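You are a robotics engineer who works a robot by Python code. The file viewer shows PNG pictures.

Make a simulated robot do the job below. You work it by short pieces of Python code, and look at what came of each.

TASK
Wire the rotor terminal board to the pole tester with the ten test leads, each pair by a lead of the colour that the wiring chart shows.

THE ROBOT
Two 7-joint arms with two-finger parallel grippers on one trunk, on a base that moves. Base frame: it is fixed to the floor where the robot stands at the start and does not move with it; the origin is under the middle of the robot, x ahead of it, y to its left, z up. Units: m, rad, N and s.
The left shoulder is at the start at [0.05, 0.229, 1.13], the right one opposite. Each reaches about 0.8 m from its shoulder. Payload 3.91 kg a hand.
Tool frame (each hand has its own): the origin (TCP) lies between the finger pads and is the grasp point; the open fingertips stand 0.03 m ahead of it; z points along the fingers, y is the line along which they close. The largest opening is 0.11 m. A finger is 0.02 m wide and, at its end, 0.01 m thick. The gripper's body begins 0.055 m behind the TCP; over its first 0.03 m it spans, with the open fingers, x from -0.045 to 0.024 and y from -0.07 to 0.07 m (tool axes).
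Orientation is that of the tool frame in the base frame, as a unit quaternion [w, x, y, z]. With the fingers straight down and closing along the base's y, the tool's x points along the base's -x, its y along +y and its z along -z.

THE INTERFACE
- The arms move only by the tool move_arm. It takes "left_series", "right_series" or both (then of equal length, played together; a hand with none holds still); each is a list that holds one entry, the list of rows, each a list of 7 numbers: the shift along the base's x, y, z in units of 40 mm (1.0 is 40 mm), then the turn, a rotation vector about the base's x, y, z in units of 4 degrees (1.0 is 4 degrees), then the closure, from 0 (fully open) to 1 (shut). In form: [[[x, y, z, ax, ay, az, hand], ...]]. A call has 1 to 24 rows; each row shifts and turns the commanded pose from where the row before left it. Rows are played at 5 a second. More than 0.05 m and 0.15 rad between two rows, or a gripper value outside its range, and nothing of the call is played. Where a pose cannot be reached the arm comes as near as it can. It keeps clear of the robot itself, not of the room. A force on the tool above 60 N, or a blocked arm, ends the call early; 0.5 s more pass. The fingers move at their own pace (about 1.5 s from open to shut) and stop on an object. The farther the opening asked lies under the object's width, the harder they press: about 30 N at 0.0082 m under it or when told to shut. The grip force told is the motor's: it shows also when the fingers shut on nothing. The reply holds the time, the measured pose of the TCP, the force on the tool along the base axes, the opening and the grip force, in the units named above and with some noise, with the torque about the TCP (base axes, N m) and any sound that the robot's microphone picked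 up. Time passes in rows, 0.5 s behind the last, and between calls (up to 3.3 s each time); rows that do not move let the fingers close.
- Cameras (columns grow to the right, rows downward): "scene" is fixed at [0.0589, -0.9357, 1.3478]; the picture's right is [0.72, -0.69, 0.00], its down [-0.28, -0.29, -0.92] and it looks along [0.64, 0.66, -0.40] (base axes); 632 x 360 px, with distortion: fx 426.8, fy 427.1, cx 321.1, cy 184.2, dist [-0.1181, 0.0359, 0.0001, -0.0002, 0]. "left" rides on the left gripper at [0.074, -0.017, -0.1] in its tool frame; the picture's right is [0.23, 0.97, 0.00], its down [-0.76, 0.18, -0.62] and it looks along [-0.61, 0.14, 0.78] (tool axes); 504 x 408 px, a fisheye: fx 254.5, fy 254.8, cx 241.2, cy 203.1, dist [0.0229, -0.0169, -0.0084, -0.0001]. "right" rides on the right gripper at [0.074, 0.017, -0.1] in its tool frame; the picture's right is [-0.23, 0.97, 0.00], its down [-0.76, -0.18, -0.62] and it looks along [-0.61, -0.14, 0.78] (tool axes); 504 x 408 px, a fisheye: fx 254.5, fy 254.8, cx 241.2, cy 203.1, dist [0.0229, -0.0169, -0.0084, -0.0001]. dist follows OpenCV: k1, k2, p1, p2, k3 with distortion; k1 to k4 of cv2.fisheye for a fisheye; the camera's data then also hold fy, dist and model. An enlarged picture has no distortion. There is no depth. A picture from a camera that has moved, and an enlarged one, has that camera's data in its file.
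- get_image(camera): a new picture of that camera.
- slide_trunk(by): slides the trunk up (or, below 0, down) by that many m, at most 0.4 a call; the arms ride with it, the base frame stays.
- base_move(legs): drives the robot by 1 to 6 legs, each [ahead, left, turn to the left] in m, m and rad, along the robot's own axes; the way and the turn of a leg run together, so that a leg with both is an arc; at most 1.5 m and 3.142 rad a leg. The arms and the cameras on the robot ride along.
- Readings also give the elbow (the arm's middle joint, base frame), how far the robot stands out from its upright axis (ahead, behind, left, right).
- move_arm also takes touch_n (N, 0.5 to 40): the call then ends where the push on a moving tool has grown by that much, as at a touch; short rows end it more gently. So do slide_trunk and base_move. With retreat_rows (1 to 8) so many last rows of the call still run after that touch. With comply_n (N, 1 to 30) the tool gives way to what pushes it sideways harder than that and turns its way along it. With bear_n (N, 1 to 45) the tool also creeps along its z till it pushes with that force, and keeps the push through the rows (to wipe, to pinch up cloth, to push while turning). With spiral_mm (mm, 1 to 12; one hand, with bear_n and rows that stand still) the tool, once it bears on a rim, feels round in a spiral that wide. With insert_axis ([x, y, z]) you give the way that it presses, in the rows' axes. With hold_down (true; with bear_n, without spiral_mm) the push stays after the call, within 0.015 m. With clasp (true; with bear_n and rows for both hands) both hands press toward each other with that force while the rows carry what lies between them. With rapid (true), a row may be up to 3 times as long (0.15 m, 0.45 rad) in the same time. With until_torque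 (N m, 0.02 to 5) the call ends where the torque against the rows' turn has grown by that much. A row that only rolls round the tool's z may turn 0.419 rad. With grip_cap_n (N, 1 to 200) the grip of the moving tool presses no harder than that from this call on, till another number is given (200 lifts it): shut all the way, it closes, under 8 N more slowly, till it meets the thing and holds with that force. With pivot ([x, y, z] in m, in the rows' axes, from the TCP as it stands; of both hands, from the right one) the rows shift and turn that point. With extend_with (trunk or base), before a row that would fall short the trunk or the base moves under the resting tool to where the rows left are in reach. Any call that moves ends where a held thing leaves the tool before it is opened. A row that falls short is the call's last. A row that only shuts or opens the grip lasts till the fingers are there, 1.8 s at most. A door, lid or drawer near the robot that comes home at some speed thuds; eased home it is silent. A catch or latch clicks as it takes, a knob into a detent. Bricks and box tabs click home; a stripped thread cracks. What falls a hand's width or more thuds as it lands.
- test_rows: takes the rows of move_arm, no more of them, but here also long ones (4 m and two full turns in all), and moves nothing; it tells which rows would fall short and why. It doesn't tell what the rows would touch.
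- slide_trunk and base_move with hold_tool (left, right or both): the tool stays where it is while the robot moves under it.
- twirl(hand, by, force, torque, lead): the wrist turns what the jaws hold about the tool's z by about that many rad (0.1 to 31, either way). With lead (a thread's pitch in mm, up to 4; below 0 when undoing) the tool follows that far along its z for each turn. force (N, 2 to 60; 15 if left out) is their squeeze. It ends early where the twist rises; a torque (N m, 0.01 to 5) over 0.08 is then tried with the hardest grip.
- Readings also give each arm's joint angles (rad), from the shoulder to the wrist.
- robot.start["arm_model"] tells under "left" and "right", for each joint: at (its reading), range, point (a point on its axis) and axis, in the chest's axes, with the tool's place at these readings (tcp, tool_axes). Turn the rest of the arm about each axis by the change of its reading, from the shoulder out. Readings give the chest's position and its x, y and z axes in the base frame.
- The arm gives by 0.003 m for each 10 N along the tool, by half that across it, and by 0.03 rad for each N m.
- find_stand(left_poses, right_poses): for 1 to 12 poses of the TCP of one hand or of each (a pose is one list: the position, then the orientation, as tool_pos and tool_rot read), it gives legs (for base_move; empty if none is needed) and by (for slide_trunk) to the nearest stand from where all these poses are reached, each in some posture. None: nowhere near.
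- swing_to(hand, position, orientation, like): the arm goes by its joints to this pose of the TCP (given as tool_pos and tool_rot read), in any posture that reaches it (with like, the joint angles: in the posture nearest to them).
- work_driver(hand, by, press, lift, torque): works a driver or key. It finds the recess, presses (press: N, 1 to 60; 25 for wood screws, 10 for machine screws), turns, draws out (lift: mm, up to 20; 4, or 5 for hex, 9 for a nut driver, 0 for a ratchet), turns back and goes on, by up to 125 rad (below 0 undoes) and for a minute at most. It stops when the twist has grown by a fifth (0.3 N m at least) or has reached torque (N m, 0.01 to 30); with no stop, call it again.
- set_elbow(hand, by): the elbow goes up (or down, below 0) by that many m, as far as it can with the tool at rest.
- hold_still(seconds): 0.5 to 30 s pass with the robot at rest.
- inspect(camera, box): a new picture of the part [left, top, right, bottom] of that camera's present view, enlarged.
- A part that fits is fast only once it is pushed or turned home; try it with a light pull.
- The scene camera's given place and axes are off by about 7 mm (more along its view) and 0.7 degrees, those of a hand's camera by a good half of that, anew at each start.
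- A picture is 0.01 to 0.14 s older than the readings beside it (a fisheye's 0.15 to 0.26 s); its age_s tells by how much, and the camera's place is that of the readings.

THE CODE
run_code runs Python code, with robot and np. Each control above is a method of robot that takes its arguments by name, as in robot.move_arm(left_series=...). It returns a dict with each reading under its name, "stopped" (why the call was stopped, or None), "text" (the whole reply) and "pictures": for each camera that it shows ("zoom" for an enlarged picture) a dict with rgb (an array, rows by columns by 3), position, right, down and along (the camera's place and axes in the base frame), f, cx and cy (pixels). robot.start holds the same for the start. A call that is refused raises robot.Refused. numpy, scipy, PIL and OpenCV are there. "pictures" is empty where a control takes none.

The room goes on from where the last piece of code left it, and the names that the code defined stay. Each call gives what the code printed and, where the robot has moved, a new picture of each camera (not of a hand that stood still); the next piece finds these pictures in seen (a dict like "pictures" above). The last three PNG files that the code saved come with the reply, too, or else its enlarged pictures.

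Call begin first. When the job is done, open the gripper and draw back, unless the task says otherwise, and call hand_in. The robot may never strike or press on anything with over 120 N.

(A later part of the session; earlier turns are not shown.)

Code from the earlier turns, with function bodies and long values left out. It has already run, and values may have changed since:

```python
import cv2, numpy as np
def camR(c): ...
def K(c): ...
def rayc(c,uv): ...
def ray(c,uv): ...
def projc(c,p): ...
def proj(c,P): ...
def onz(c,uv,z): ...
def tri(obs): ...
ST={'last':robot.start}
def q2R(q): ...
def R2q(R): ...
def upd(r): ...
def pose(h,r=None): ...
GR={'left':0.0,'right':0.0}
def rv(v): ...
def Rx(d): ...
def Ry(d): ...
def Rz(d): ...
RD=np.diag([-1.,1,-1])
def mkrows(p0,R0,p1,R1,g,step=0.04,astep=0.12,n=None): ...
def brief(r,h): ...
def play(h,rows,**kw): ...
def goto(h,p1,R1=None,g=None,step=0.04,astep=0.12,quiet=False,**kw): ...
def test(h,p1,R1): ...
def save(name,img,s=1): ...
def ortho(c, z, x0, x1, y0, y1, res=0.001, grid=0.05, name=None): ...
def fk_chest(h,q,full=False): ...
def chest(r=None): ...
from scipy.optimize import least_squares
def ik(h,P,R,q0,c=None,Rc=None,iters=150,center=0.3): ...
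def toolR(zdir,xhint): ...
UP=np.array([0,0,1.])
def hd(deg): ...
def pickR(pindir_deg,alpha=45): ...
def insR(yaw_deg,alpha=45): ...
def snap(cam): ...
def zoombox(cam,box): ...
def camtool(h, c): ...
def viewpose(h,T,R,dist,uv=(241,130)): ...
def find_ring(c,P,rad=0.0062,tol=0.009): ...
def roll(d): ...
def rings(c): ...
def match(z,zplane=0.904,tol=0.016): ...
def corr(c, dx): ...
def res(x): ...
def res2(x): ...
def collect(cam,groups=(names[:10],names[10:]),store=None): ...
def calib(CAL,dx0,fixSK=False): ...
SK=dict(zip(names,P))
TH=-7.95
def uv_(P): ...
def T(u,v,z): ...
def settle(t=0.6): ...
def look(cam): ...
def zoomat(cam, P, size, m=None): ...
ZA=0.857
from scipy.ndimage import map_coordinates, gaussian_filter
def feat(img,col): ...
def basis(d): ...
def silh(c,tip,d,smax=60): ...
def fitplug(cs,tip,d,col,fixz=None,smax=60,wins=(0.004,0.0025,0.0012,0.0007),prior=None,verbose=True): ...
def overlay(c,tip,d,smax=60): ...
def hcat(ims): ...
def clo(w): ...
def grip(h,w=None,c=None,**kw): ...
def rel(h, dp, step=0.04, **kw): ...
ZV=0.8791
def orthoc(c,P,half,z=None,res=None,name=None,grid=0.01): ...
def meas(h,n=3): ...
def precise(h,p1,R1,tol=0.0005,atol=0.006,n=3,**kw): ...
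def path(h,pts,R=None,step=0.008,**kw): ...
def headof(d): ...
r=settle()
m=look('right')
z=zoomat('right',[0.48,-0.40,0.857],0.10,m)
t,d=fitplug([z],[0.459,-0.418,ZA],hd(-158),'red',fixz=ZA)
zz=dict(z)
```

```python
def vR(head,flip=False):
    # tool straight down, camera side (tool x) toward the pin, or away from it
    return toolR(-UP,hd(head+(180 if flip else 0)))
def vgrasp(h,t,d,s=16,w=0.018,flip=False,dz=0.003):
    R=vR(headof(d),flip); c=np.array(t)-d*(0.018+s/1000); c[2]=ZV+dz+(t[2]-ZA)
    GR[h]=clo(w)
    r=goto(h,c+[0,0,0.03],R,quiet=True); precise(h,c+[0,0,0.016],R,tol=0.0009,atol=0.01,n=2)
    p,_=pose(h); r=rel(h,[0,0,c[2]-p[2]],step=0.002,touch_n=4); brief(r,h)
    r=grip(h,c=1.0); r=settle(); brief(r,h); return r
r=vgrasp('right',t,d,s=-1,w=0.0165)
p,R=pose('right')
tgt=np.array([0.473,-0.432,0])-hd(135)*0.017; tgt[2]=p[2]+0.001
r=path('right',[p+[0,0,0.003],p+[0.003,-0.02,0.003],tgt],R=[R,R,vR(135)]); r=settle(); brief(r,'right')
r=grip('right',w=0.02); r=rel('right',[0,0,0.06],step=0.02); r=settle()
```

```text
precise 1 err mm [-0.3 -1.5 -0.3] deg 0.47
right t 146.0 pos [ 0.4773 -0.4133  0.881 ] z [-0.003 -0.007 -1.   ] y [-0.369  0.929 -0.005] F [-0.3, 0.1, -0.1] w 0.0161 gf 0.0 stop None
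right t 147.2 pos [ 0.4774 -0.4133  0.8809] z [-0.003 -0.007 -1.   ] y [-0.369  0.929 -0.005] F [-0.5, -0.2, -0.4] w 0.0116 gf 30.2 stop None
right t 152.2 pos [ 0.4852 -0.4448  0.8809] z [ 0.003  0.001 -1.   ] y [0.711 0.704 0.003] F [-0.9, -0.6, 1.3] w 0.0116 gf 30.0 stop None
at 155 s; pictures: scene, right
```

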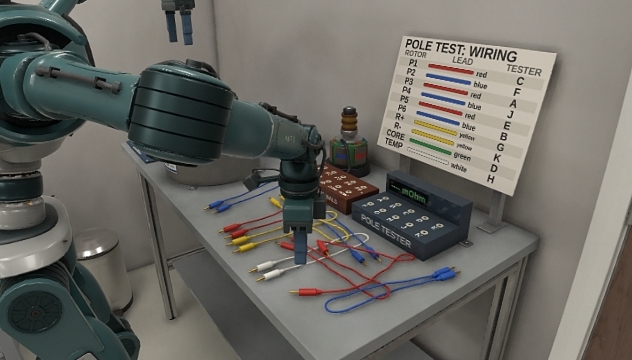

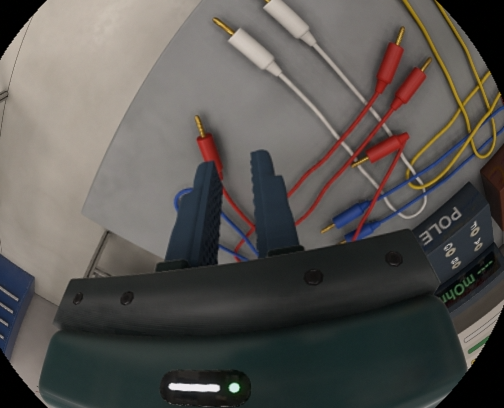

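```python
def locate(h,uvtip,uvrear,col,m=None,show=True):
    m=m or look(h); a=onz(m,uvtip,ZA)[0]; b=onz(m,uvrear,ZA)[0]; d=(a-b)/np.linalg.norm(a-b)
    z=zoomat(h,a-0.03*d,0.09,m); t,d=fitplug([z],a,d,col,fixz=ZA)
    if show: save('fit.png',overlay(z,t,d))
    return t,d
t,d=locate('right',(197,115),(218,172),'red')
settle(2); m=look('right'); z=zoomat('right',t-0.03*d,0.09,m); t,d=fitplug([z],t,d,'red',fixz=ZA)
FT=0.0287
def tiltpose(t,d,alpha=45,sc=0.020,clear=0.0006):
    # tool pose for the slanted grasp; sc: place of the lowest finger corner behind the handle's front
    R=pickR(headof(d),alpha); dh=hd(headof(d))
    corner=np.array(t)-d*(0.018+sc); corner[2]+=-0.0065+clear
    return corner-R@np.array([-0.009,0,FT]),R
p,R=tiltpose(t,d); print(p,test('right',p+[0,0,0.04],R))
```

```text
numpy/_core/fromnumeric.py:3860: RuntimeWarning: Mean of empty slice.
  return _methods._mean(a, axis=axis, dtype=dtype,
fit tip [ 0.4534 -0.4455  0.857 ] d [-0.7225  0.6913  0.    ] head 136.3 n [] med err mm nan
fit tip [ 0.4534 -0.4455  0.857 ] d [-0.7225  0.6913  0.    ] head 136.3 n [] med err mm nan
[ 0.491  -0.4814  0.8778] every row is in reach
at 159 s; pictures: scene, fit.png
```

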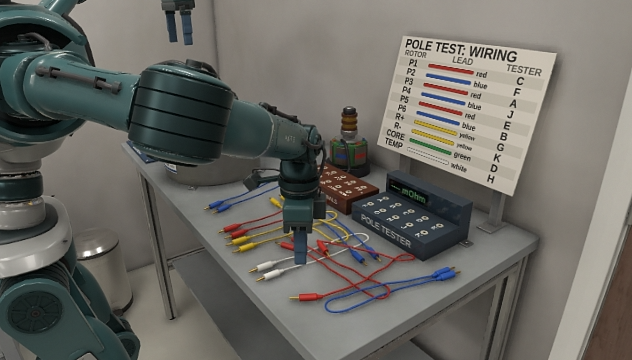

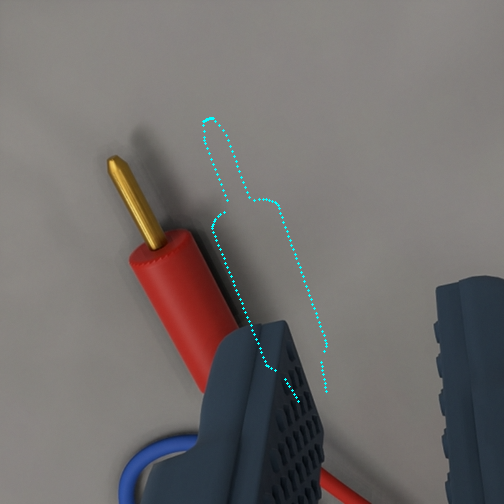

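```python
THR={'red':0.35,'blue':0.38,'yellow':0.35,'green':0.25,'white':0.95}
def search(c,P,col,half=0.06,head=None,dh=180,z=None,k=1):
    res=0.0005; z=ZA if z is None else z
    im=ortho(c,z,P[0]-half,P[0]+half,P[1]-half,P[1]+half,res=res,grid=0)
    F=feat(im,col); G=feat(im,'gold')
    if col=='white': th=np.median(F)*1.25
    else: th=THR[col]
    M=(F>th).astype(np.float32); Gm=(G>0.3).astype(np.float32)
    n=72; ii,jj=np.mgrid[-n:n+1,-n:n+1]; X=-ii*res; Y=-jj*res; best=[]
    for a in (np.arange(0,360,4) if head is None else np.arange(head-dh,head+dh+.1,3)):
        d=hd(a); s=X*d[0]+Y*d[1]; l=np.abs(-X*d[1]+Y*d[0])   # origin: handle centre
        inn=(np.abs(s)<0.016)&(l<0.0062); ring=(s>-0.016)&(s<0.034)&(l<0.010)&~((s<0.0175)&(l<0.0078))&~(l<0.003)
        pin=(s>0.019)&(s<0.033)&(l<0.002)
        Kk=inn/inn.sum()-0.6*ring/ring.sum()
        sc=cv2.filter2D(M,-1,Kk.astype(np.float32),borderType=cv2.BORDER_CONSTANT)+0.4*cv2.filter2D(Gm,-1,(pin/pin.sum()).astype(np.float32),borderType=cv2.BORDER_CONSTANT)
        I,J=np.mgrid[:sc.shape[0],:sc.shape[1]]
        sc=sc-4*np.hypot(half-I*res,half-J*res)
        i,j=np.unravel_index(np.argmax(sc),sc.shape); best.append((sc[i,j],np.array([P[0]+half-i*res,P[1]+half-j*res,z])+0.034*d,d))
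    best.sort(key=lambda b:-b[0]); return best[0]
def locate(h,C,col,head=None,dh=25,m=None,show='fit.png',size=0.11,fix=True):
    # C: rough place of the handle's centre
    m=m or look(h); C=np.array([C[0],C[1],ZA]); z=zoomat(h,C,size,m)
    sc,t,d=search(z,C,col,head=head,dh=dh); print('score %.2f'%sc,end=' ')
    t,d=fitplug([z],t,d,col,fixz=ZA if fix else None,wins=(0.002,0.0012,0.0007))
    if show: save(show,overlay(z,t,d))
    ST['z']=z
    return t,d
r=goto('right',[0.485,-0.48,0.95],vR(140),g=clo(0.05)); settle(1.5)
t,d=locate('right',[0.47,-0.485],'red',140)
settle(2); t,d=locate('right',t-0.034*d,'red',140)
```

```text
right t 160.2 pos [ 0.4846 -0.4799  0.9502] z [-0.001 -0.002 -1.   ] y [ 0.645  0.765 -0.002] F [1.0, -0.2, -0.4] w 0.0497 gf 0.0 stop None
score 1.27 fit tip [ 0.439  -0.4603  0.857 ] d [-0.7752  0.6318  0.    ] head 140.8 n [150] med err mm 0.03
score 1.28 fit tip [ 0.4391 -0.4603  0.857 ] d [-0.7752  0.6317  0.    ] head 140.8 n [150] med err mm 0.04
at 164 s; pictures: scene, right, fit.png
```

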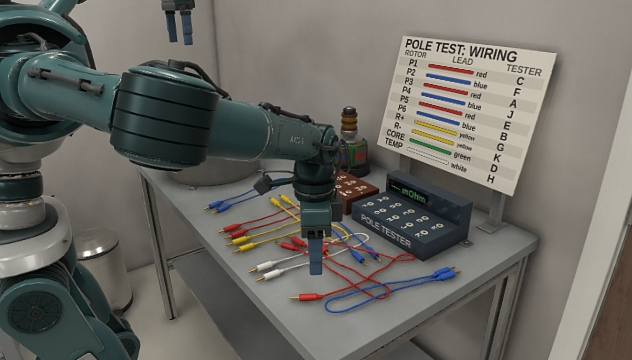

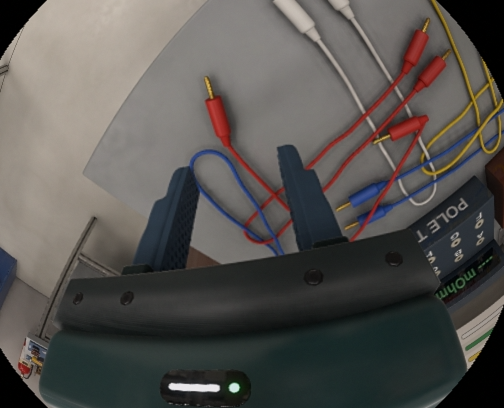

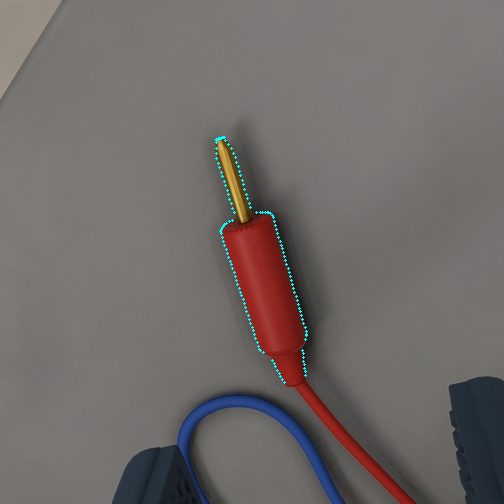

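```python
def tapproach(h,t,d,col,alpha=45,w=0.021,sc=0.020,fix=True,up=0.035):
    p,R=tiltpose(t,d,alpha,sc); p0,R0=pose(h)
    zz=max(p0[2],p[2]+0.07)
    GR[h]=clo(0.03)
    r=goto(h,[p[0],p[1],zz],R,quiet=True)
    r=goto(h,p+[0,0,up],R,quiet=True,step=0.02); r=settle(); brief(r,h); print('q',r[h+'_joint angles'])
    t,d=locate(h,t-0.034*d,col,headof(d),dh=12,size=0.09,fix=fix)
    GR[h]=clo(w)
    return t,d
def tdown(h,t,d,alpha=45,sc=0.020,extra=0.002):
    p,R=tiltpose(t,d,alpha,sc)
    p1,R1=precise(h,p+[0,0,0.014],R,tol=0.001,atol=0.012,n=2)
    r=rel(h,[0,0,p[2]-p1[2]-extra],step=0.002,touch_n=3); r2=settle(); print('stop' if r['stopped'] else 'no touch','dz mm %.1f'%((pose(h)[0][2]-p[2])*1000),'F',r2[h+'_force'])
    return r2
t,d=tapproach('right',t,d,'red')
r=tdown('right',t,d)
zs=zoomat('scene',t-0.034*d,0.14); zh=zoomat('right',t-0.03*d,0.08)
save('o1.png',hcat([zs['rgb'],zh['rgb']]))
```

```text
right t 167.1 pos [ 0.4774 -0.4939  0.9107] z [-0.551  0.444 -0.707] y [ 0.628  0.778 -0.001] F [-0.3, 0.9, -0.3] w 0.0297 gf 0.0 stop None
q [1.309, 0.922, -1.901, 0.955, 2.149, -1.735, 0.476]
score 1.26 fit tip [ 0.4404 -0.4624  0.8569] d [-0.7756  0.6313 -0.0011] head 140.9 n [152] med err mm 0.13
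precise 1 err mm [1.6 0.  0.6] deg 0.17
stop dz mm 0.5 F [-0.7, 0.2, -0.3]
at 174 s; pictures: scene, right, fit.png, o1.png
```

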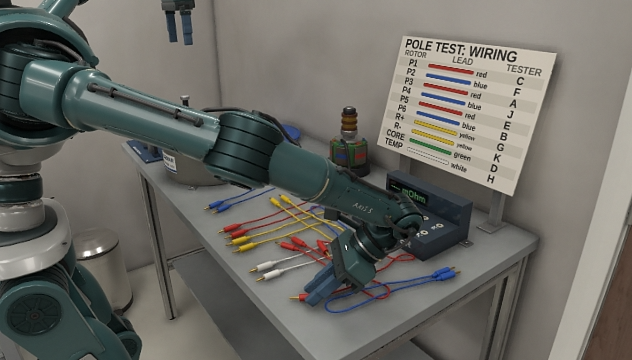

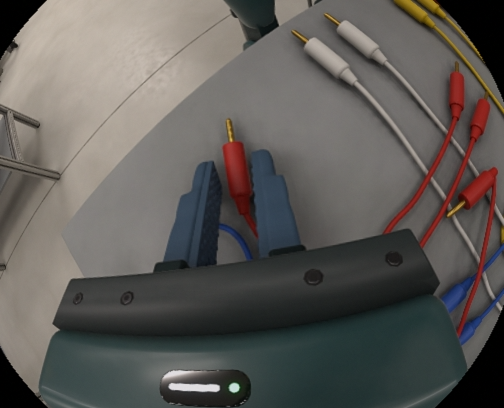

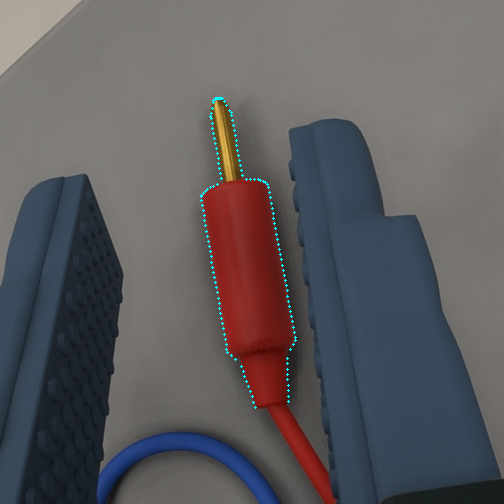

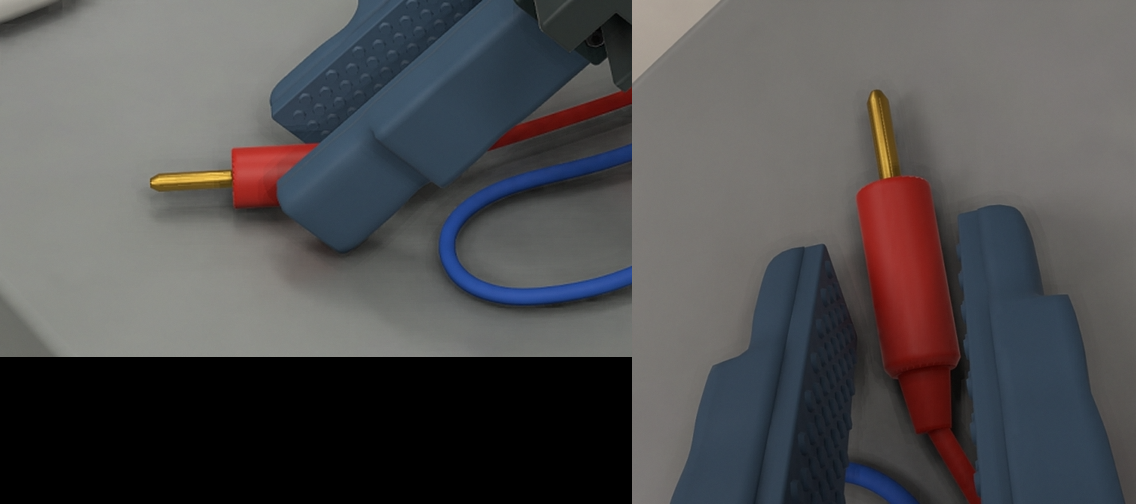

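```python
def inhand(h,t,d,col,cams=None,smax=34,show='o1.png',size=0.07,wins=(0.004,0.0025,0.0012,0.0007)):
    cams=cams or [h]
    cs=[zoomat(c,t-0.018*d,size if c!='scene' else 0.16) for c in cams]
    t,d=fitplug(cs,t,d,col,smax=smax,wins=wins)
    if show: save(show,hcat([overlay(c,t,d,smax) for c in cs]))
    ST['cs']=cs
    return t,d
HP={}
def tclose(h,t,d,lift=0.03):
    p0,R0=pose(h)
    r=grip(h,c=1.0); r=settle(); brief(r,h)
    tt=R0.T@(t-p0); dd=R0.T@d; tt[1]=0; dd[1]=0
    r=rel(h,[0,0,lift],step=0.006); r=settle(); brief(r,h)
    p,R=pose(h); HP[h]=(tt,dd); print('expected in tool',tt,dd)
    return p+R@tt,R@dd
t,d=tclose('right',t,d)
t,d=inhand('right',t,d,'red',['right'],smax=48)
p,R=pose('right'); print(R.T@(t-p),R.T@d)
t2,d2=inhand('right',t,d,'red',['right','scene'],smax=26); print(R.T@(t2-p),R.T@d2)
```

```text
right t 175.2 pos [ 0.4819 -0.4951  0.8782] z [-0.549  0.444 -0.708] y [ 0.63   0.777 -0.001] F [0.5, -0.6, -0.4] w 0.0115 gf 30.2 stop None
right t 177.3 pos [ 0.4829 -0.4954  0.9076] z [-0.549  0.444 -0.708] y [ 0.63   0.777 -0.001] F [0.5, -0.2, -0.4] w 0.0114 gf 29.8 stop None
expected in tool [0.0224 0.     0.0523] [0.7077 0.     0.7065]
fit tip [ 0.4335 -0.4589  0.8698] d [-0.735   0.6566  0.1694] head 138.2 n [114] med err mm 0.17
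[ 0.0168 -0.0027  0.0701] [0.817  0.0469 0.5747]
fit tip [ 0.4382 -0.4612  0.8799] d [-0.7755  0.63    0.0417] head 140.9 n [85, 7] med err mm 0.12
[ 0.0203 -0.0015  0.0594] [0.7373 0.0009 0.6756]
at 177 s; pictures: scene, right, o1.png
```

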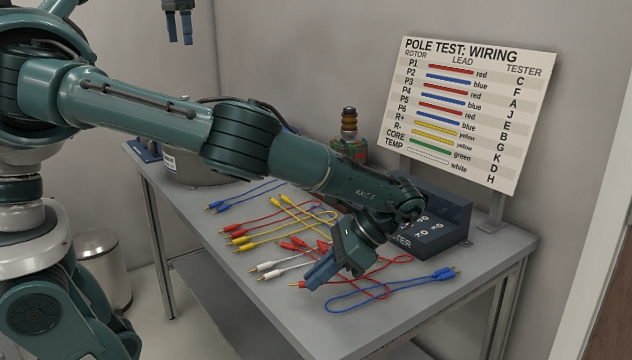

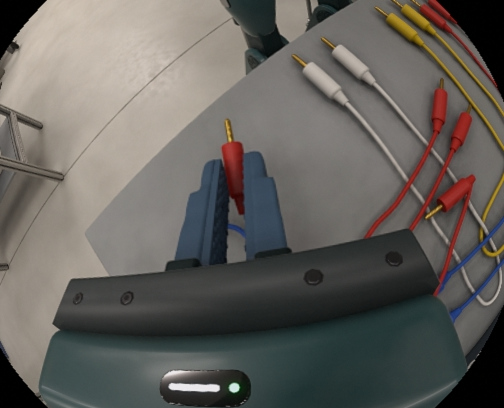

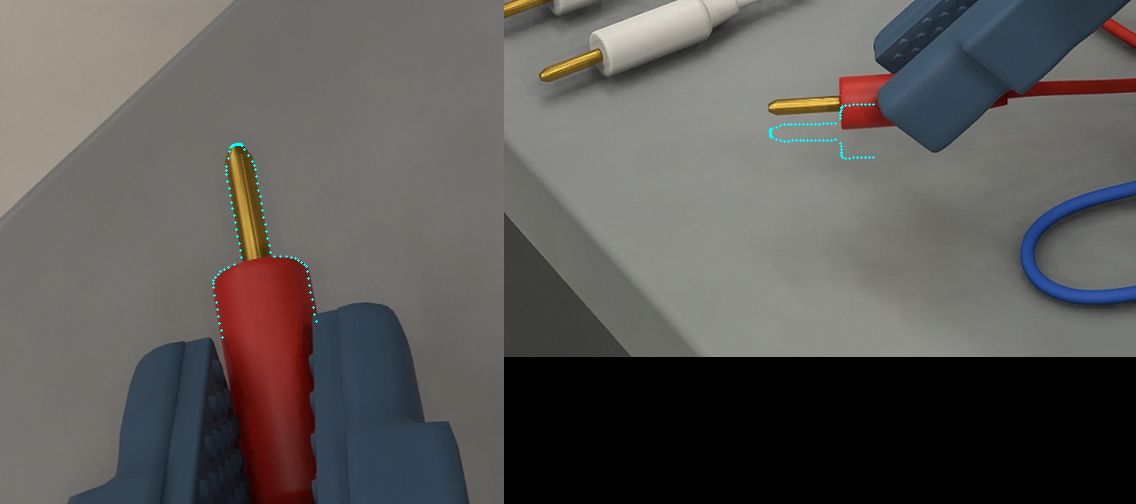

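```python
def inspose(h,sock,hgt,yaw=TH):
    # tool pose which puts the pin upright, its tip hgt above the socket
    tt,dd=HP[h]; R0=insR(yaw,np.degrees(np.arctan2(dd[0],dd[2])))
    a=R0@dd; ax=np.cross(a,-UP); R=rv(ax)@R0 if np.linalg.norm(ax)>1e-9 else R0
    S_=SK[sock] if isinstance(sock,str) else np.array(sock)
    return S_+[0,0,hgt]-R@tt,R
def held(h):
    p,R=pose(h); return p+R@HP[h][0],R@HP[h][1]
p,R=inspose('right','E',0.06); print(p)
p0,R0=pose('right')
r=goto('right',[0.52,-0.49,1.0],R0,step=0.015)
print(test('right',[0.66,-0.50,1.02],R))
r=goto('right',[0.66,-0.50,1.02],R,step=0.015,astep=0.1); print(r['right_joint angles'])
```

```text
[ 0.7774 -0.5366  1.0095]
right t 179.2 pos [ 0.5194 -0.4899  0.9993] z [-0.548  0.446 -0.708] y [ 0.632  0.775 -0.   ] F [0.6, -0.3, 0.6] w 0.0114 gf 30.3 stop None
every row is in reach
right t 183.2 pos [ 0.6619 -0.4986  1.0224] z [ 0.706 -0.1   -0.701] y [0.14 0.99 0.  ] F [-0.7, 0.4, 0.0] w 0.0114 gf 30.0 stop None
[1.567, 1.218, -1.859, 1.712, 0.923, -0.646, 0.871]
at 183 s; pictures: scene, right
```

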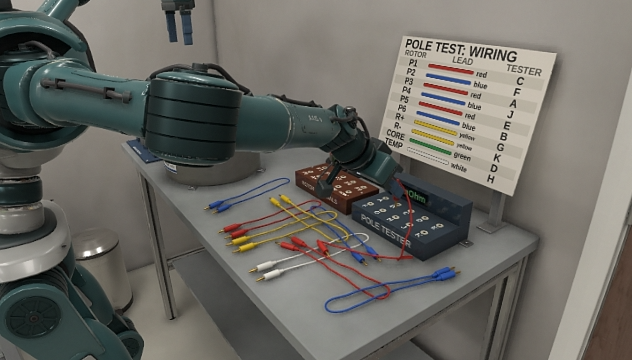

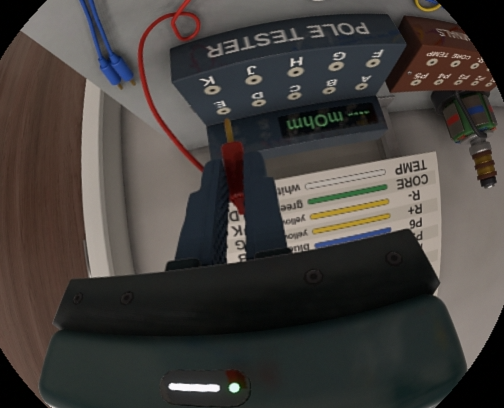

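```python
p,R=inspose('right','E',0.03)
r=goto('right',p+[0,0,0.03],R,step=0.012); r=goto('right',p,R,step=0.01); r=settle(); brief(r,'right')
t,d=held('right')
t,d=inhand('right',t,d,'red',['right','scene'],smax=24)
p,R=pose('right'); print(R.T@(t-p),R.T@d,HP['right'])
z=zoombox('scene',[280,140,500,310]); save('z.png',z['rgb'])
```

```text
right t 189.5 pos [ 0.7776 -0.5366  1.0071] z [ 0.7   -0.102 -0.707] y [ 0.138  0.99  -0.005] F [0.2, 0.4, 0.8] w 0.0114 gf 30.2 stop None
right t 190.6 pos [ 0.7771 -0.5379  0.9795] z [ 0.695 -0.097 -0.713] y [0.14  0.99  0.001] F [-0.6, -0.3, -0.1] w 0.0114 gf 30.2 stop None
right t 191.2 pos [ 0.7769 -0.5377  0.9797] z [ 0.695 -0.097 -0.713] y [0.14  0.99  0.001] F [-0.6, -0.1, -0.1] w 0.0114 gf 30.3 stop None
fit tip [ 0.7972 -0.5419  0.9256] d [-0.0044 -0.0141 -0.9999] head -107.2 n [78, 73] med err mm 0.12
[ 0.0232 -0.0014  0.0531] [ 0.703  -0.0157  0.7111] (array([0.0224, 0.    , 0.0523]), array([0.7077, 0.    , 0.7065]))
at 191 s; pictures: scene, right, o1.png, z.png
```

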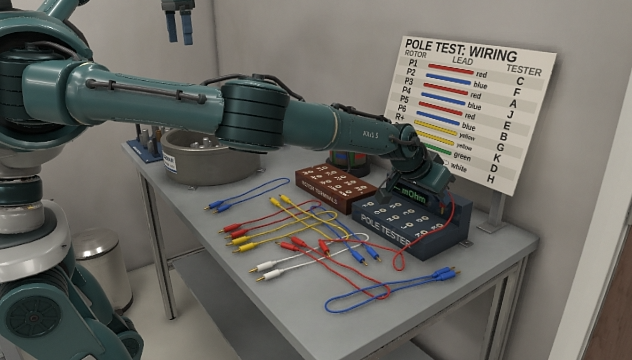

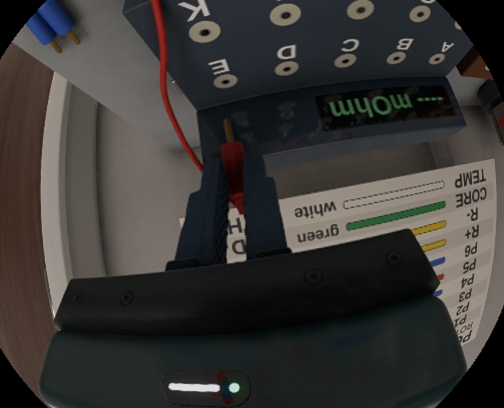

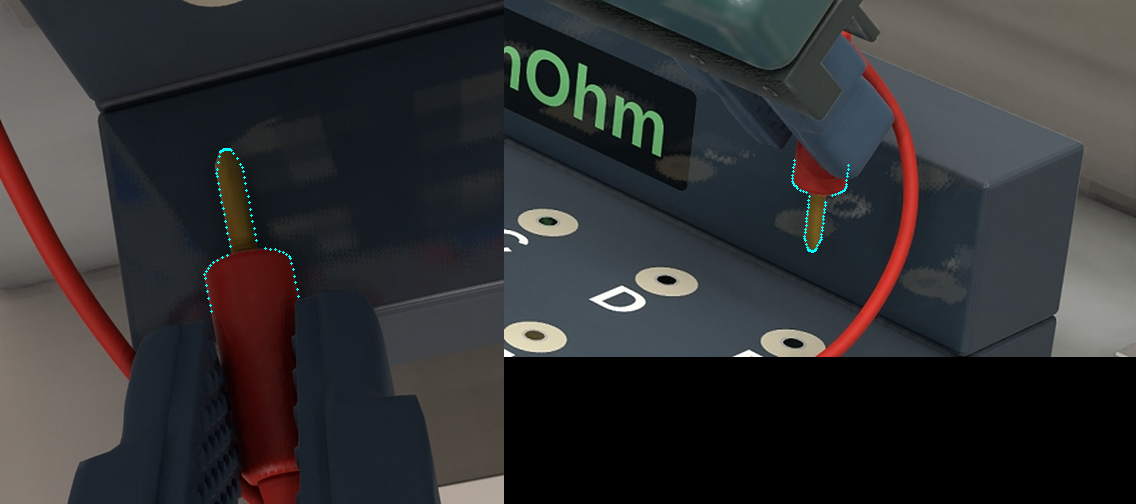

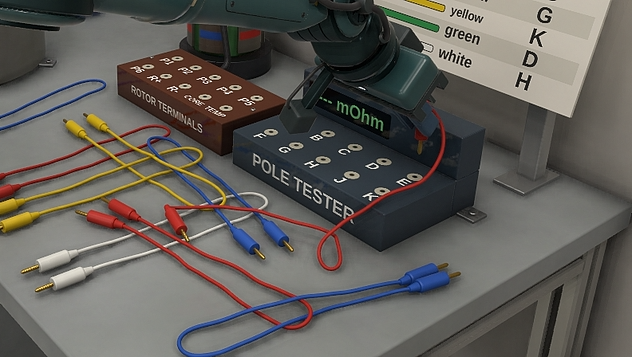

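```python
def ringfit(c,S_,rad=0.008):
    # edge fit of the socket ring; returns shift in the board plane
    g=gaussian_filter(c['rgb'][...,1].astype(np.float32),0.8); P=np.array(S_,float); n=0
    for w in (0.003,0.0015,0.0008):
        an=np.arange(0,360,6); X=np.array([P+rad*hd(a) for a in an]); uv=proj(c,X); cen=proj(c,P)[0]
        tg=np.roll(uv,-1,0)-np.roll(uv,1,0); N=np.c_[tg[:,1],-tg[:,0]]; N/=np.linalg.norm(N,axis=1)[:,None]; N*=np.sign(((uv-cen)*N).sum(1))[:,None]
        ppm=np.abs(uv-cen).max()/rad; wp=max(2.5,w*ppm*0.7); ts=np.arange(-wp,wp+.01,0.5); O=[]
        for x,p,nn in zip(X,uv,N):
            q=p+ts[:,None]*nn; f=map_coordinates(g,[q[:,1],q[:,0]],order=1,mode='nearest'); gr=-np.gradient(f)*2; i=np.argmax(gr)
            if gr[i]<5 or i in(0,len(gr)-1): continue
            o=0.5*(gr[i-1]-gr[i+1])/(gr[i-1]-2*gr[i]+gr[i+1]-1e-9); O.append((x,p+(ts[i]+0.5*o)*nn,nn))
        if len(O)<20: return None
        X_,Q,N_=map(np.array,zip(*O))
        s=least_squares(lambda x:((proj(c,X_+[x[0],x[1],0])-Q)*N_).sum(1)-x[2],np.zeros(3),loss='cauchy',f_scale=0.4,x_scale=[.001,.001,1])
        P=P+[s.x[0],s.x[1],0]; n=(np.abs(s.fun)<0.8).sum()
    return P if n>=25 else None
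def anchored(c,sock):
    P=ringfit(c,SK[sock])
    if P is None: print('[no ring in',c['cam'],']',end=' '); return c
    d=(P-c['position']); d/=np.linalg.norm(d); e=SK[sock]-P; e=e-d*(e@d)
    c=dict(c); c['position']=c['position']+e; c['anch']=e; return c
def overring(c,im,sock):
    for q in proj(c,[SK[sock]+0.008*hd(a) for a in range(0,360,20)]): cv2.circle(im,(int(round(q[0])),int(round(q[1]))),1,(255,0,255),-1)
    return im
def pinoff(h,sock,col,cams=None,smax=22,show='o1.png'):
    t,d=held(h); cams=cams or [h,'scene']
    cs=[anchored(zoomat(c,t+[0,0,0.006],0.06 if c!='scene' else 0.15),sock) for c in cams]
    t,d=fitplug(cs,t,d,col,smax=smax,wins=(0.003,0.0015,0.0008),verbose=False)
    if show: save(show,hcat([overring(c,overlay(c,t,d,smax),sock) for c in cs]))
    ST['cs']=cs
    print('pin-sock mm',((t-SK[sock])*1000).round(2),'lean',(d[:2]*57.3).round(1),'anch',[(c['anch']*1000).round(1).tolist() for c in cs if 'anch' in c])
    return t,d
def sethp(h,t,d):
    p,R=pose(h); HP[h]=(R.T@(t-p),R.T@d)
sethp('right',t,d); HP['right'][1][1]=0
p,R=inspose('right','E',0.007)
r=goto('right',p,R,step=0.006); settle()
for i in range(4):
    t,d=pinoff('right','E','red'); e=SK['E']-t; e[2]=0
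    if np.linalg.norm(e)<0.0005: break
    rel('right',e); settle()
```

```text
right t 192.5 pos [ 0.7763 -0.5373  0.9574] z [ 0.699 -0.097 -0.708] y [0.14  0.99  0.002] F [-0.8, 0.6, 0.2] w 0.0114 gf 29.8 stop None
pin-sock mm [-1.7  -1.39  7.98] lean [ 0.7 -0.5] anch [[-0.1, -0.9, 0.3], [0.0, -0.0, 0.0]]
pin-sock mm [-0.16  0.3   7.73] lean [ 0.8 -0.5] anch [[-0.2, -0.7, -0.1], [0.1, -0.0, 0.1]]
at 194 s; pictures: scene, right, o1.png
```

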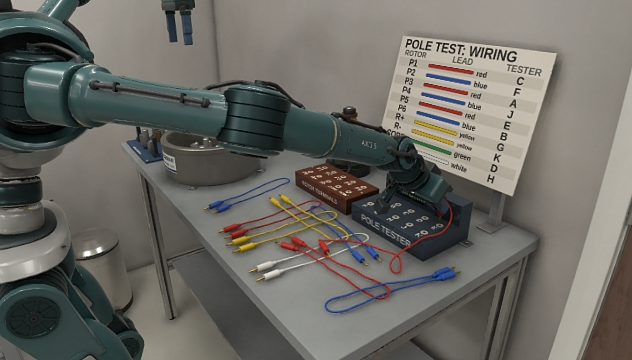

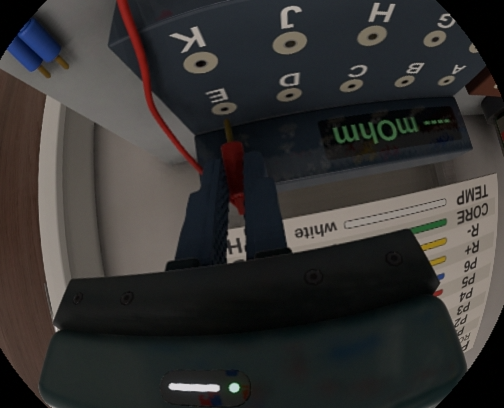

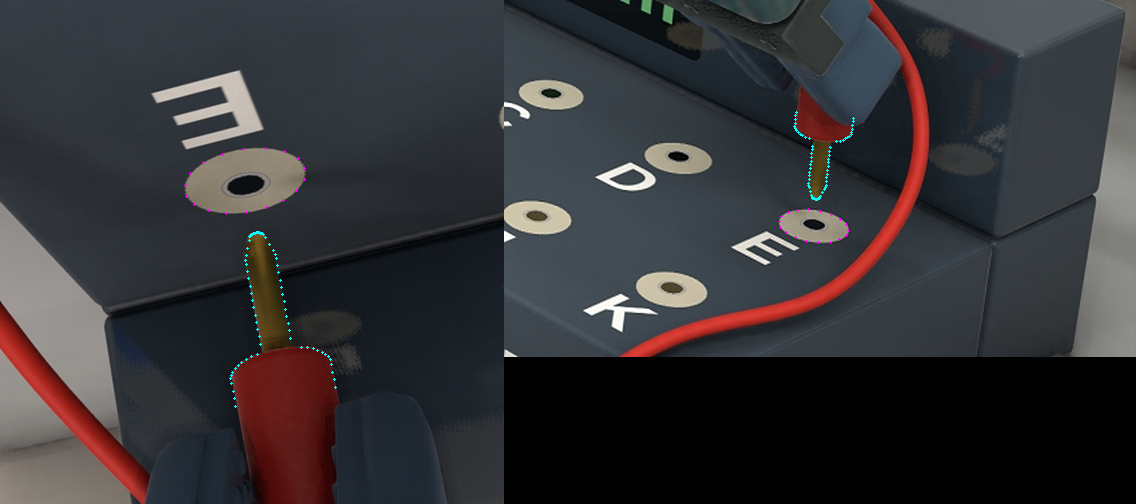

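```python
sethp('right',t,d)
def depth(h,sock): return (SK[sock][2]-held(h)[0][2])*1000
for i in range(9):
    r=rel('right',[0,0,-0.004 if i<2 else -0.003],step=0.001,touch_n=8); st=r['stopped']; snd=[l for l in r['text'].split('\n') if 'sound' in l or 'click' in l]
    r=settle(0.5)
    print('depth %.1f'%depth('right','E'),'F',r['right_force'],'T',r['right_ft_torque'],'stop' if st else '',snd)
    if st or depth('right','E')>17.5: break
zs=zoomat('scene',SK['E']+[0,0,0.01],0.15); zh=zoomat('right',SK['E']+[0,0,0.01],0.06); save('o1.png',hcat([zh['rgb'],zs['rgb']]))
```

```text
depth -3.9 F [0.3, -0.3, -0.8] T [0.01, 0.02, 0.01]  []
depth -0.9 F [-0.2, -0.4, 0.0] T [-0.02, -0.01, 0.04]  []
depth 2.0 F [-0.4, -1.1, 0.0] T [-0.05, 0.04, 0.0]  []
depth 4.8 F [-0.7, -0.9, 1.5] T [-0.05, -0.04, -0.04]  []
depth 7.1 F [-1.8, -0.4, 3.6] T [-0.05, 0.03, -0.04]  []
depth 10.8 F [-1.2, 0.1, 2.5] T [-0.03, -0.01, -0.02]  []
depth 11.3 F [-0.2, -0.5, 4.5] T [-0.01, -0.07, 0.02]  []
depth 12.8 F [-3.2, -0.4, 7.7] T [-0.05, -0.03, -0.02]  []
depth 16.3 F [-2.6, -0.2, 7.3] T [-0.03, -0.02, -0.04]  []
at 208 s; pictures: scene, right, o1.png
```

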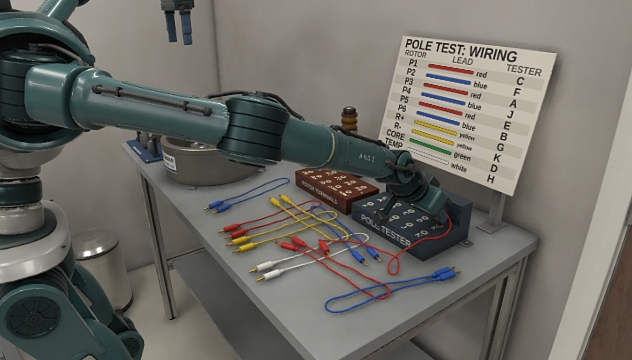

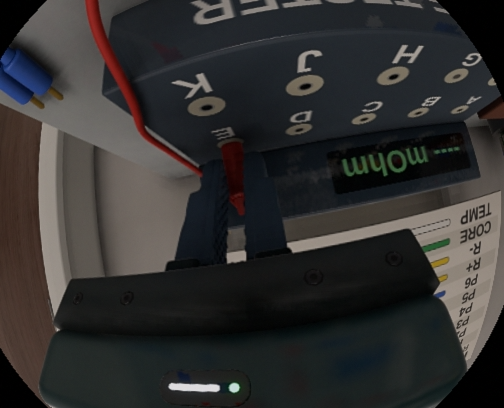

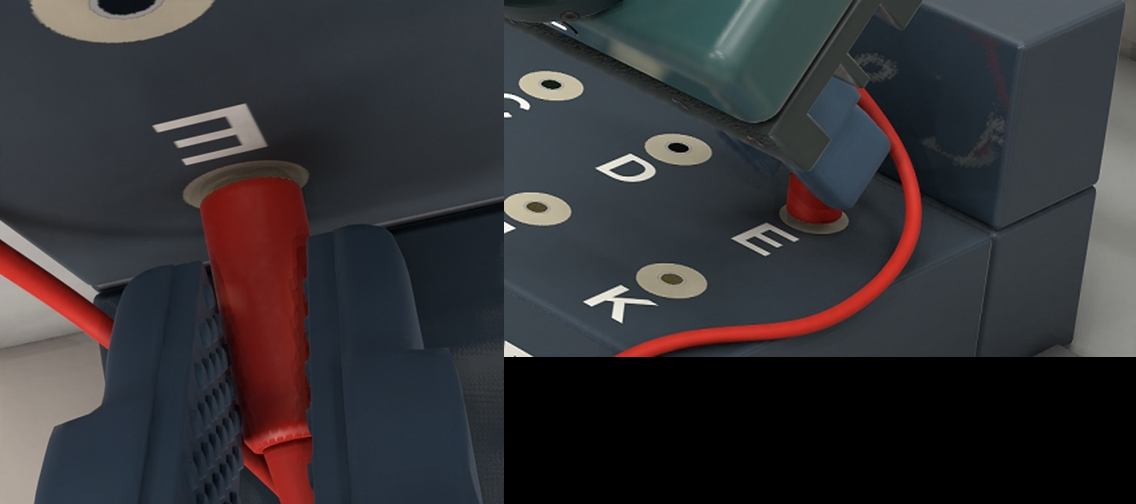

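```python
for i in range(5):
    r=rel('right',[0,0,-0.0015],step=0.001); tx=r['text']
    r=settle(0.5)
    print('depth %.1f'%depth('right','E'),'F',r['right_force'],'w',r['right_gripper_width'],[l for l in tx.split('\n') if 'sound' in l or 'click' in l])
    if r['right_force'][2]>15: break
zh=zoomat('right',SK['E']+[0,0,0.01],0.06)
for i in range(6):
    r=rel('right',[0,0,0.001],step=0.001); r=settle(0.5)
    print('up depth %.1f'%depth('right','E'),'F',r['right_force'])
    if r['right_force'][2]<-1.5: break
zh2=zoomat('right',SK['E']+[0,0,0.01],0.06); save('o1.png',hcat([zh['rgb'],zh2['rgb']]))
```

```text
depth 17.4 F [-3.1, -0.3, 8.0] w 0.0114 []
depth 17.5 F [-3.6, -0.9, 9.3] w 0.0114 []
depth 17.4 F [-4.6, -1.0, 11.9] w 0.0114 []
depth 17.5 F [-6.0, -0.3, 15.8] w 0.0114 []
up depth 17.5 F [-4.4, -0.2, 13.4]
up depth 17.6 F [-5.3, -0.3, 11.9]
up depth 17.5 F [-5.7, -0.7, 10.9]
up depth 17.5 F [-4.9, -0.6, 9.8]
up depth 17.5 F [-2.5, 0.4, 6.3]
up depth 17.5 F [0.1, -2.9, 5.9]
at 218 s; pictures: scene, o1.png
```

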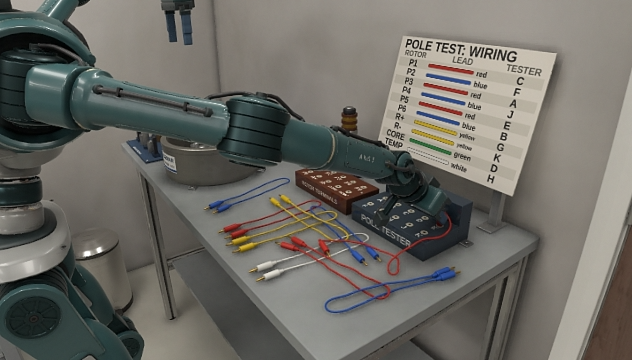

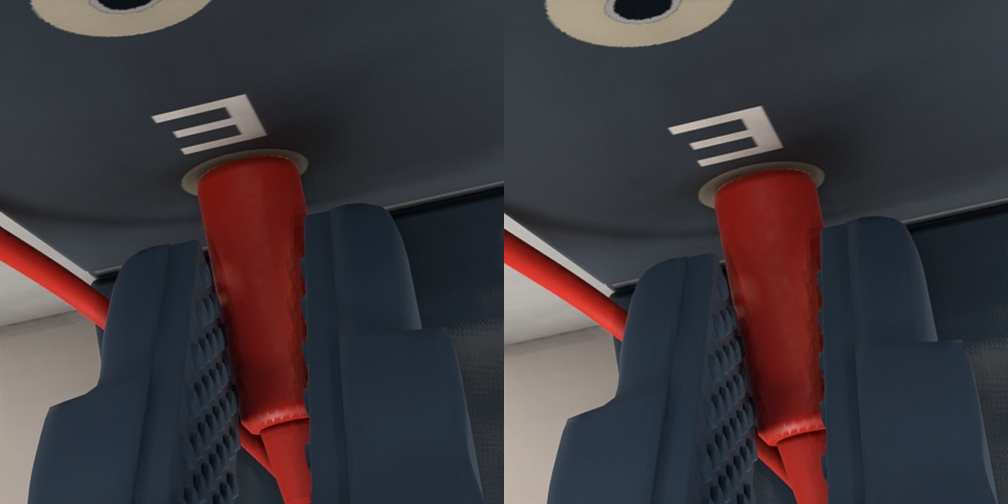

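```python
for i in range(8):
    r=rel('right',[0,0,0.001],step=0.001); r=settle(0.5)
    print('up depth %.1f'%depth('right','E'),'F',r['right_force'])
    if r['right_force'][2]<-1.5: break
r=grip('right',w=0.022); r=settle(0.5); brief(r,'right')
p,R=pose('right'); r=rel('right',-0.06*R[:,2],step=0.008); brief(r,'right')
r=rel('right',[-0.03,0,0.05],step=0.02); settle(1.0)
zs=zoomat('scene',SK['E']+[0,0,0.01],0.15)
z=zoombox('scene',[280,140,500,310])
```

```text
up depth 17.5 F [-1.2, -2.3, 5.8]
up depth 17.5 F [-2.0, -0.8, 4.7]
up depth 17.5 F [-0.7, -2.7, 2.9]
up depth 17.5 F [-1.3, -1.0, 0.8]
up depth 17.4 F [-1.3, -1.2, -2.7]
right t 223.0 pos [ 0.7794 -0.5353  0.9333] z [ 0.698 -0.098 -0.71 ] y [0.142 0.99  0.002] F [0.2, 1.1, 0.8] w 0.0222 gf 0.1 stop None
right t 225.0 pos [ 0.7377 -0.53    0.9766] z [ 0.697 -0.1   -0.71 ] y [0.142 0.99  0.   ] F [0.0, -0.6, -0.2] w 0.0222 gf 0.1 stop None
at 227 s; pictures: scene, right, 361_zoom.png, 362_zoom.png
```

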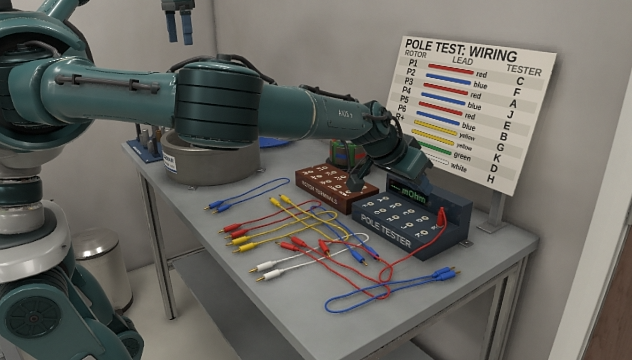

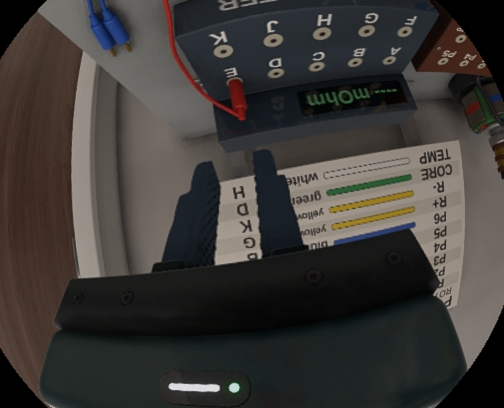

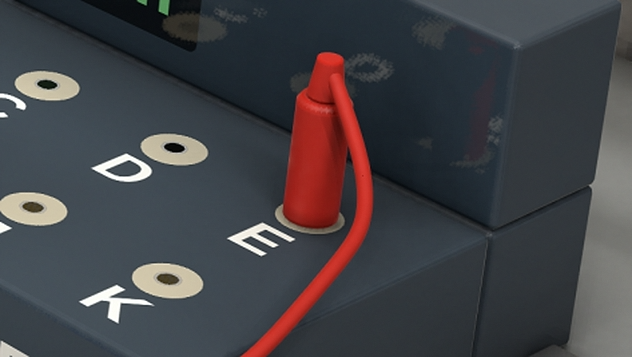

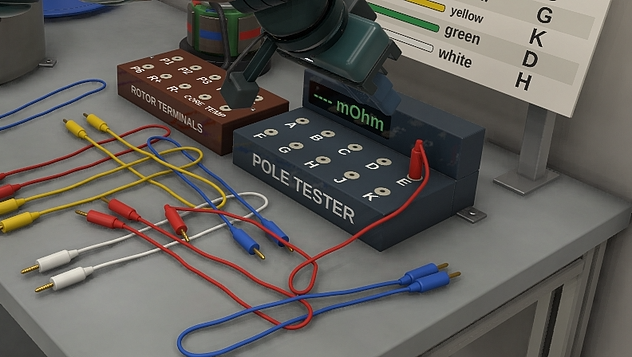

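```python
def survey(p=(0.57,-0.40,1.03),yaw=TH,box=(0.38,0.92,-0.68,-0.0),res=0.0007):
    r=goto('right',list(p),Rz(yaw)@RD,g=clo(0.10),quiet=True); r=settle()
    m=look('right'); ortho(m,0.854,*box,res=res,name='o1.png'); return m
r=goto('right',[0.60,-0.40,0.97],Rz(TH)@RD,g=clo(0.06)); settle()
m=look('right'); z=zoomat('right',[0.60,-0.39,0.857],0.16,m); orthoc(z,[0.60,-0.39,0.857],0.08,name='o1.png')
t,d=locate('right',[0.595,-0.385],'red',-120,dh=40,m=m)
t,d=inhand('right',t,d,'red',['right','scene'],smax=60,show='fit.png',size=0.1)
```

```text
right t 228.9 pos [ 0.6013 -0.3998  0.9686] z [-0.    -0.004 -1.   ] y [ 0.138  0.99  -0.004] F [-0.1, -0.2, -0.4] w 0.0602 gf 0.1 stop None
score 1.25 fit tip [ 0.5875 -0.4168  0.857 ] d [-0.4122 -0.9111 -0.    ] head -114.3 n [148] med err mm 0.10
fit tip [ 0.5871 -0.4166  0.8569] d [-0.439  -0.8967  0.0559] head -116.1 n [148, 106] med err mm 0.20
at 229 s; pictures: scene, right, o1.png, fit.png
```

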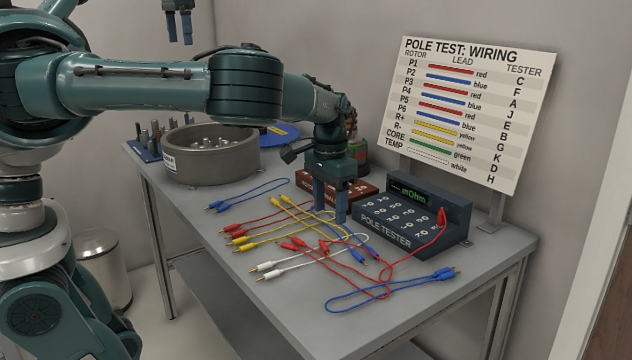

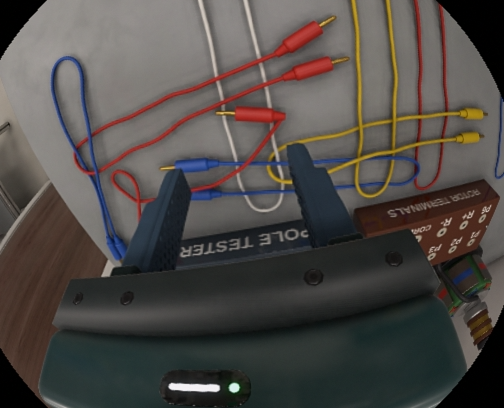

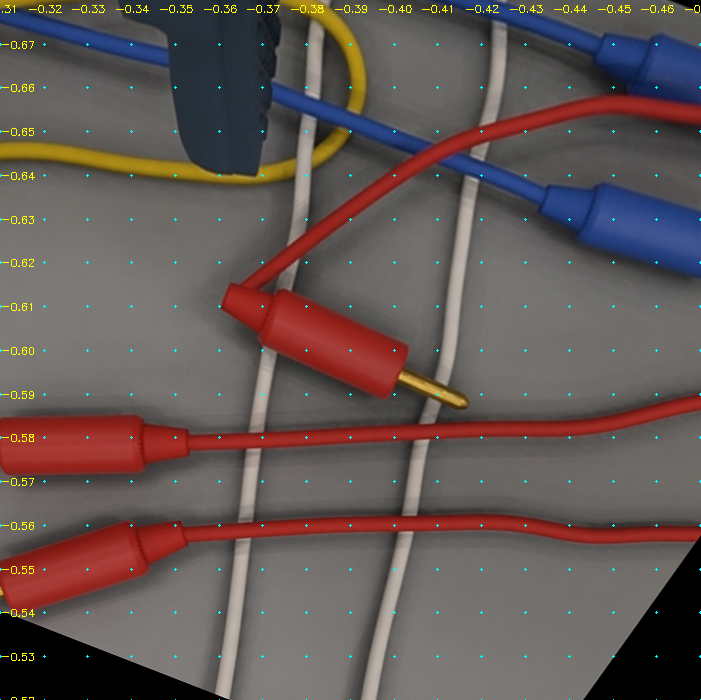

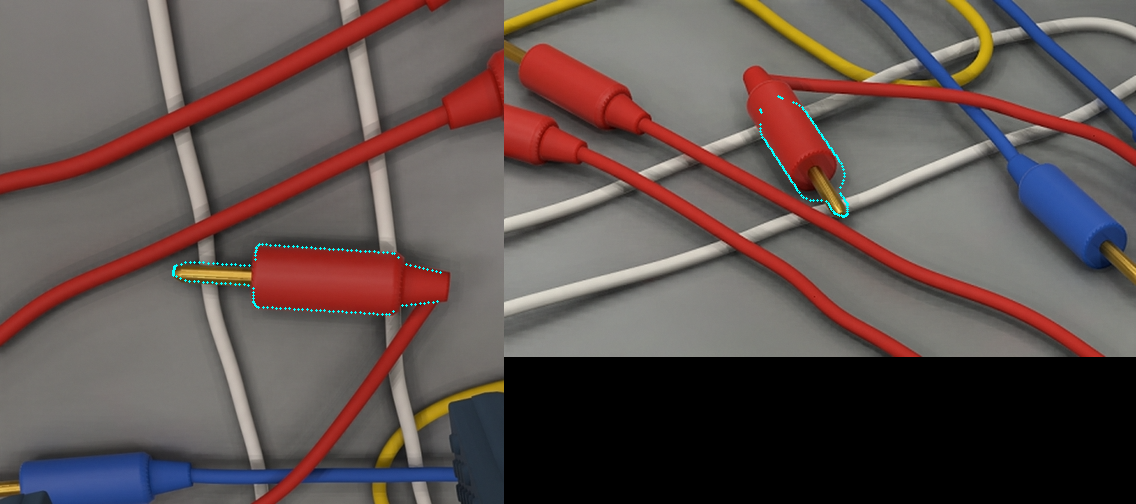

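```python
cs=ST['cs']
d0=hd(-114.3)*np.cos(0.13)-UP*np.sin(0.13)
t,d=fitplug(cs,[0.5875,-0.4168,0.8545],d0,'red',wins=(0.002,0.0012,0.0007))
save('fit.png',hcat([overlay(c,t,d) for c in cs]))
print(np.degrees(np.arcsin(d[2])),(t-0.038*d))
p,R=tiltpose(t,d); print(p,test('right',p+[0,0,0.07],R))
```

```text
fit tip [ 0.5872 -0.4165  0.8568] d [-0.4243 -0.9054  0.013 ] head -115.1 n [145, 113] med err mm 0.21
0.74348982043666 [ 0.6034 -0.3821  0.8563]
[ 0.6093 -0.3695  0.877 ] every row is in reach
at 229 s; pictures: scene, fit.png
```

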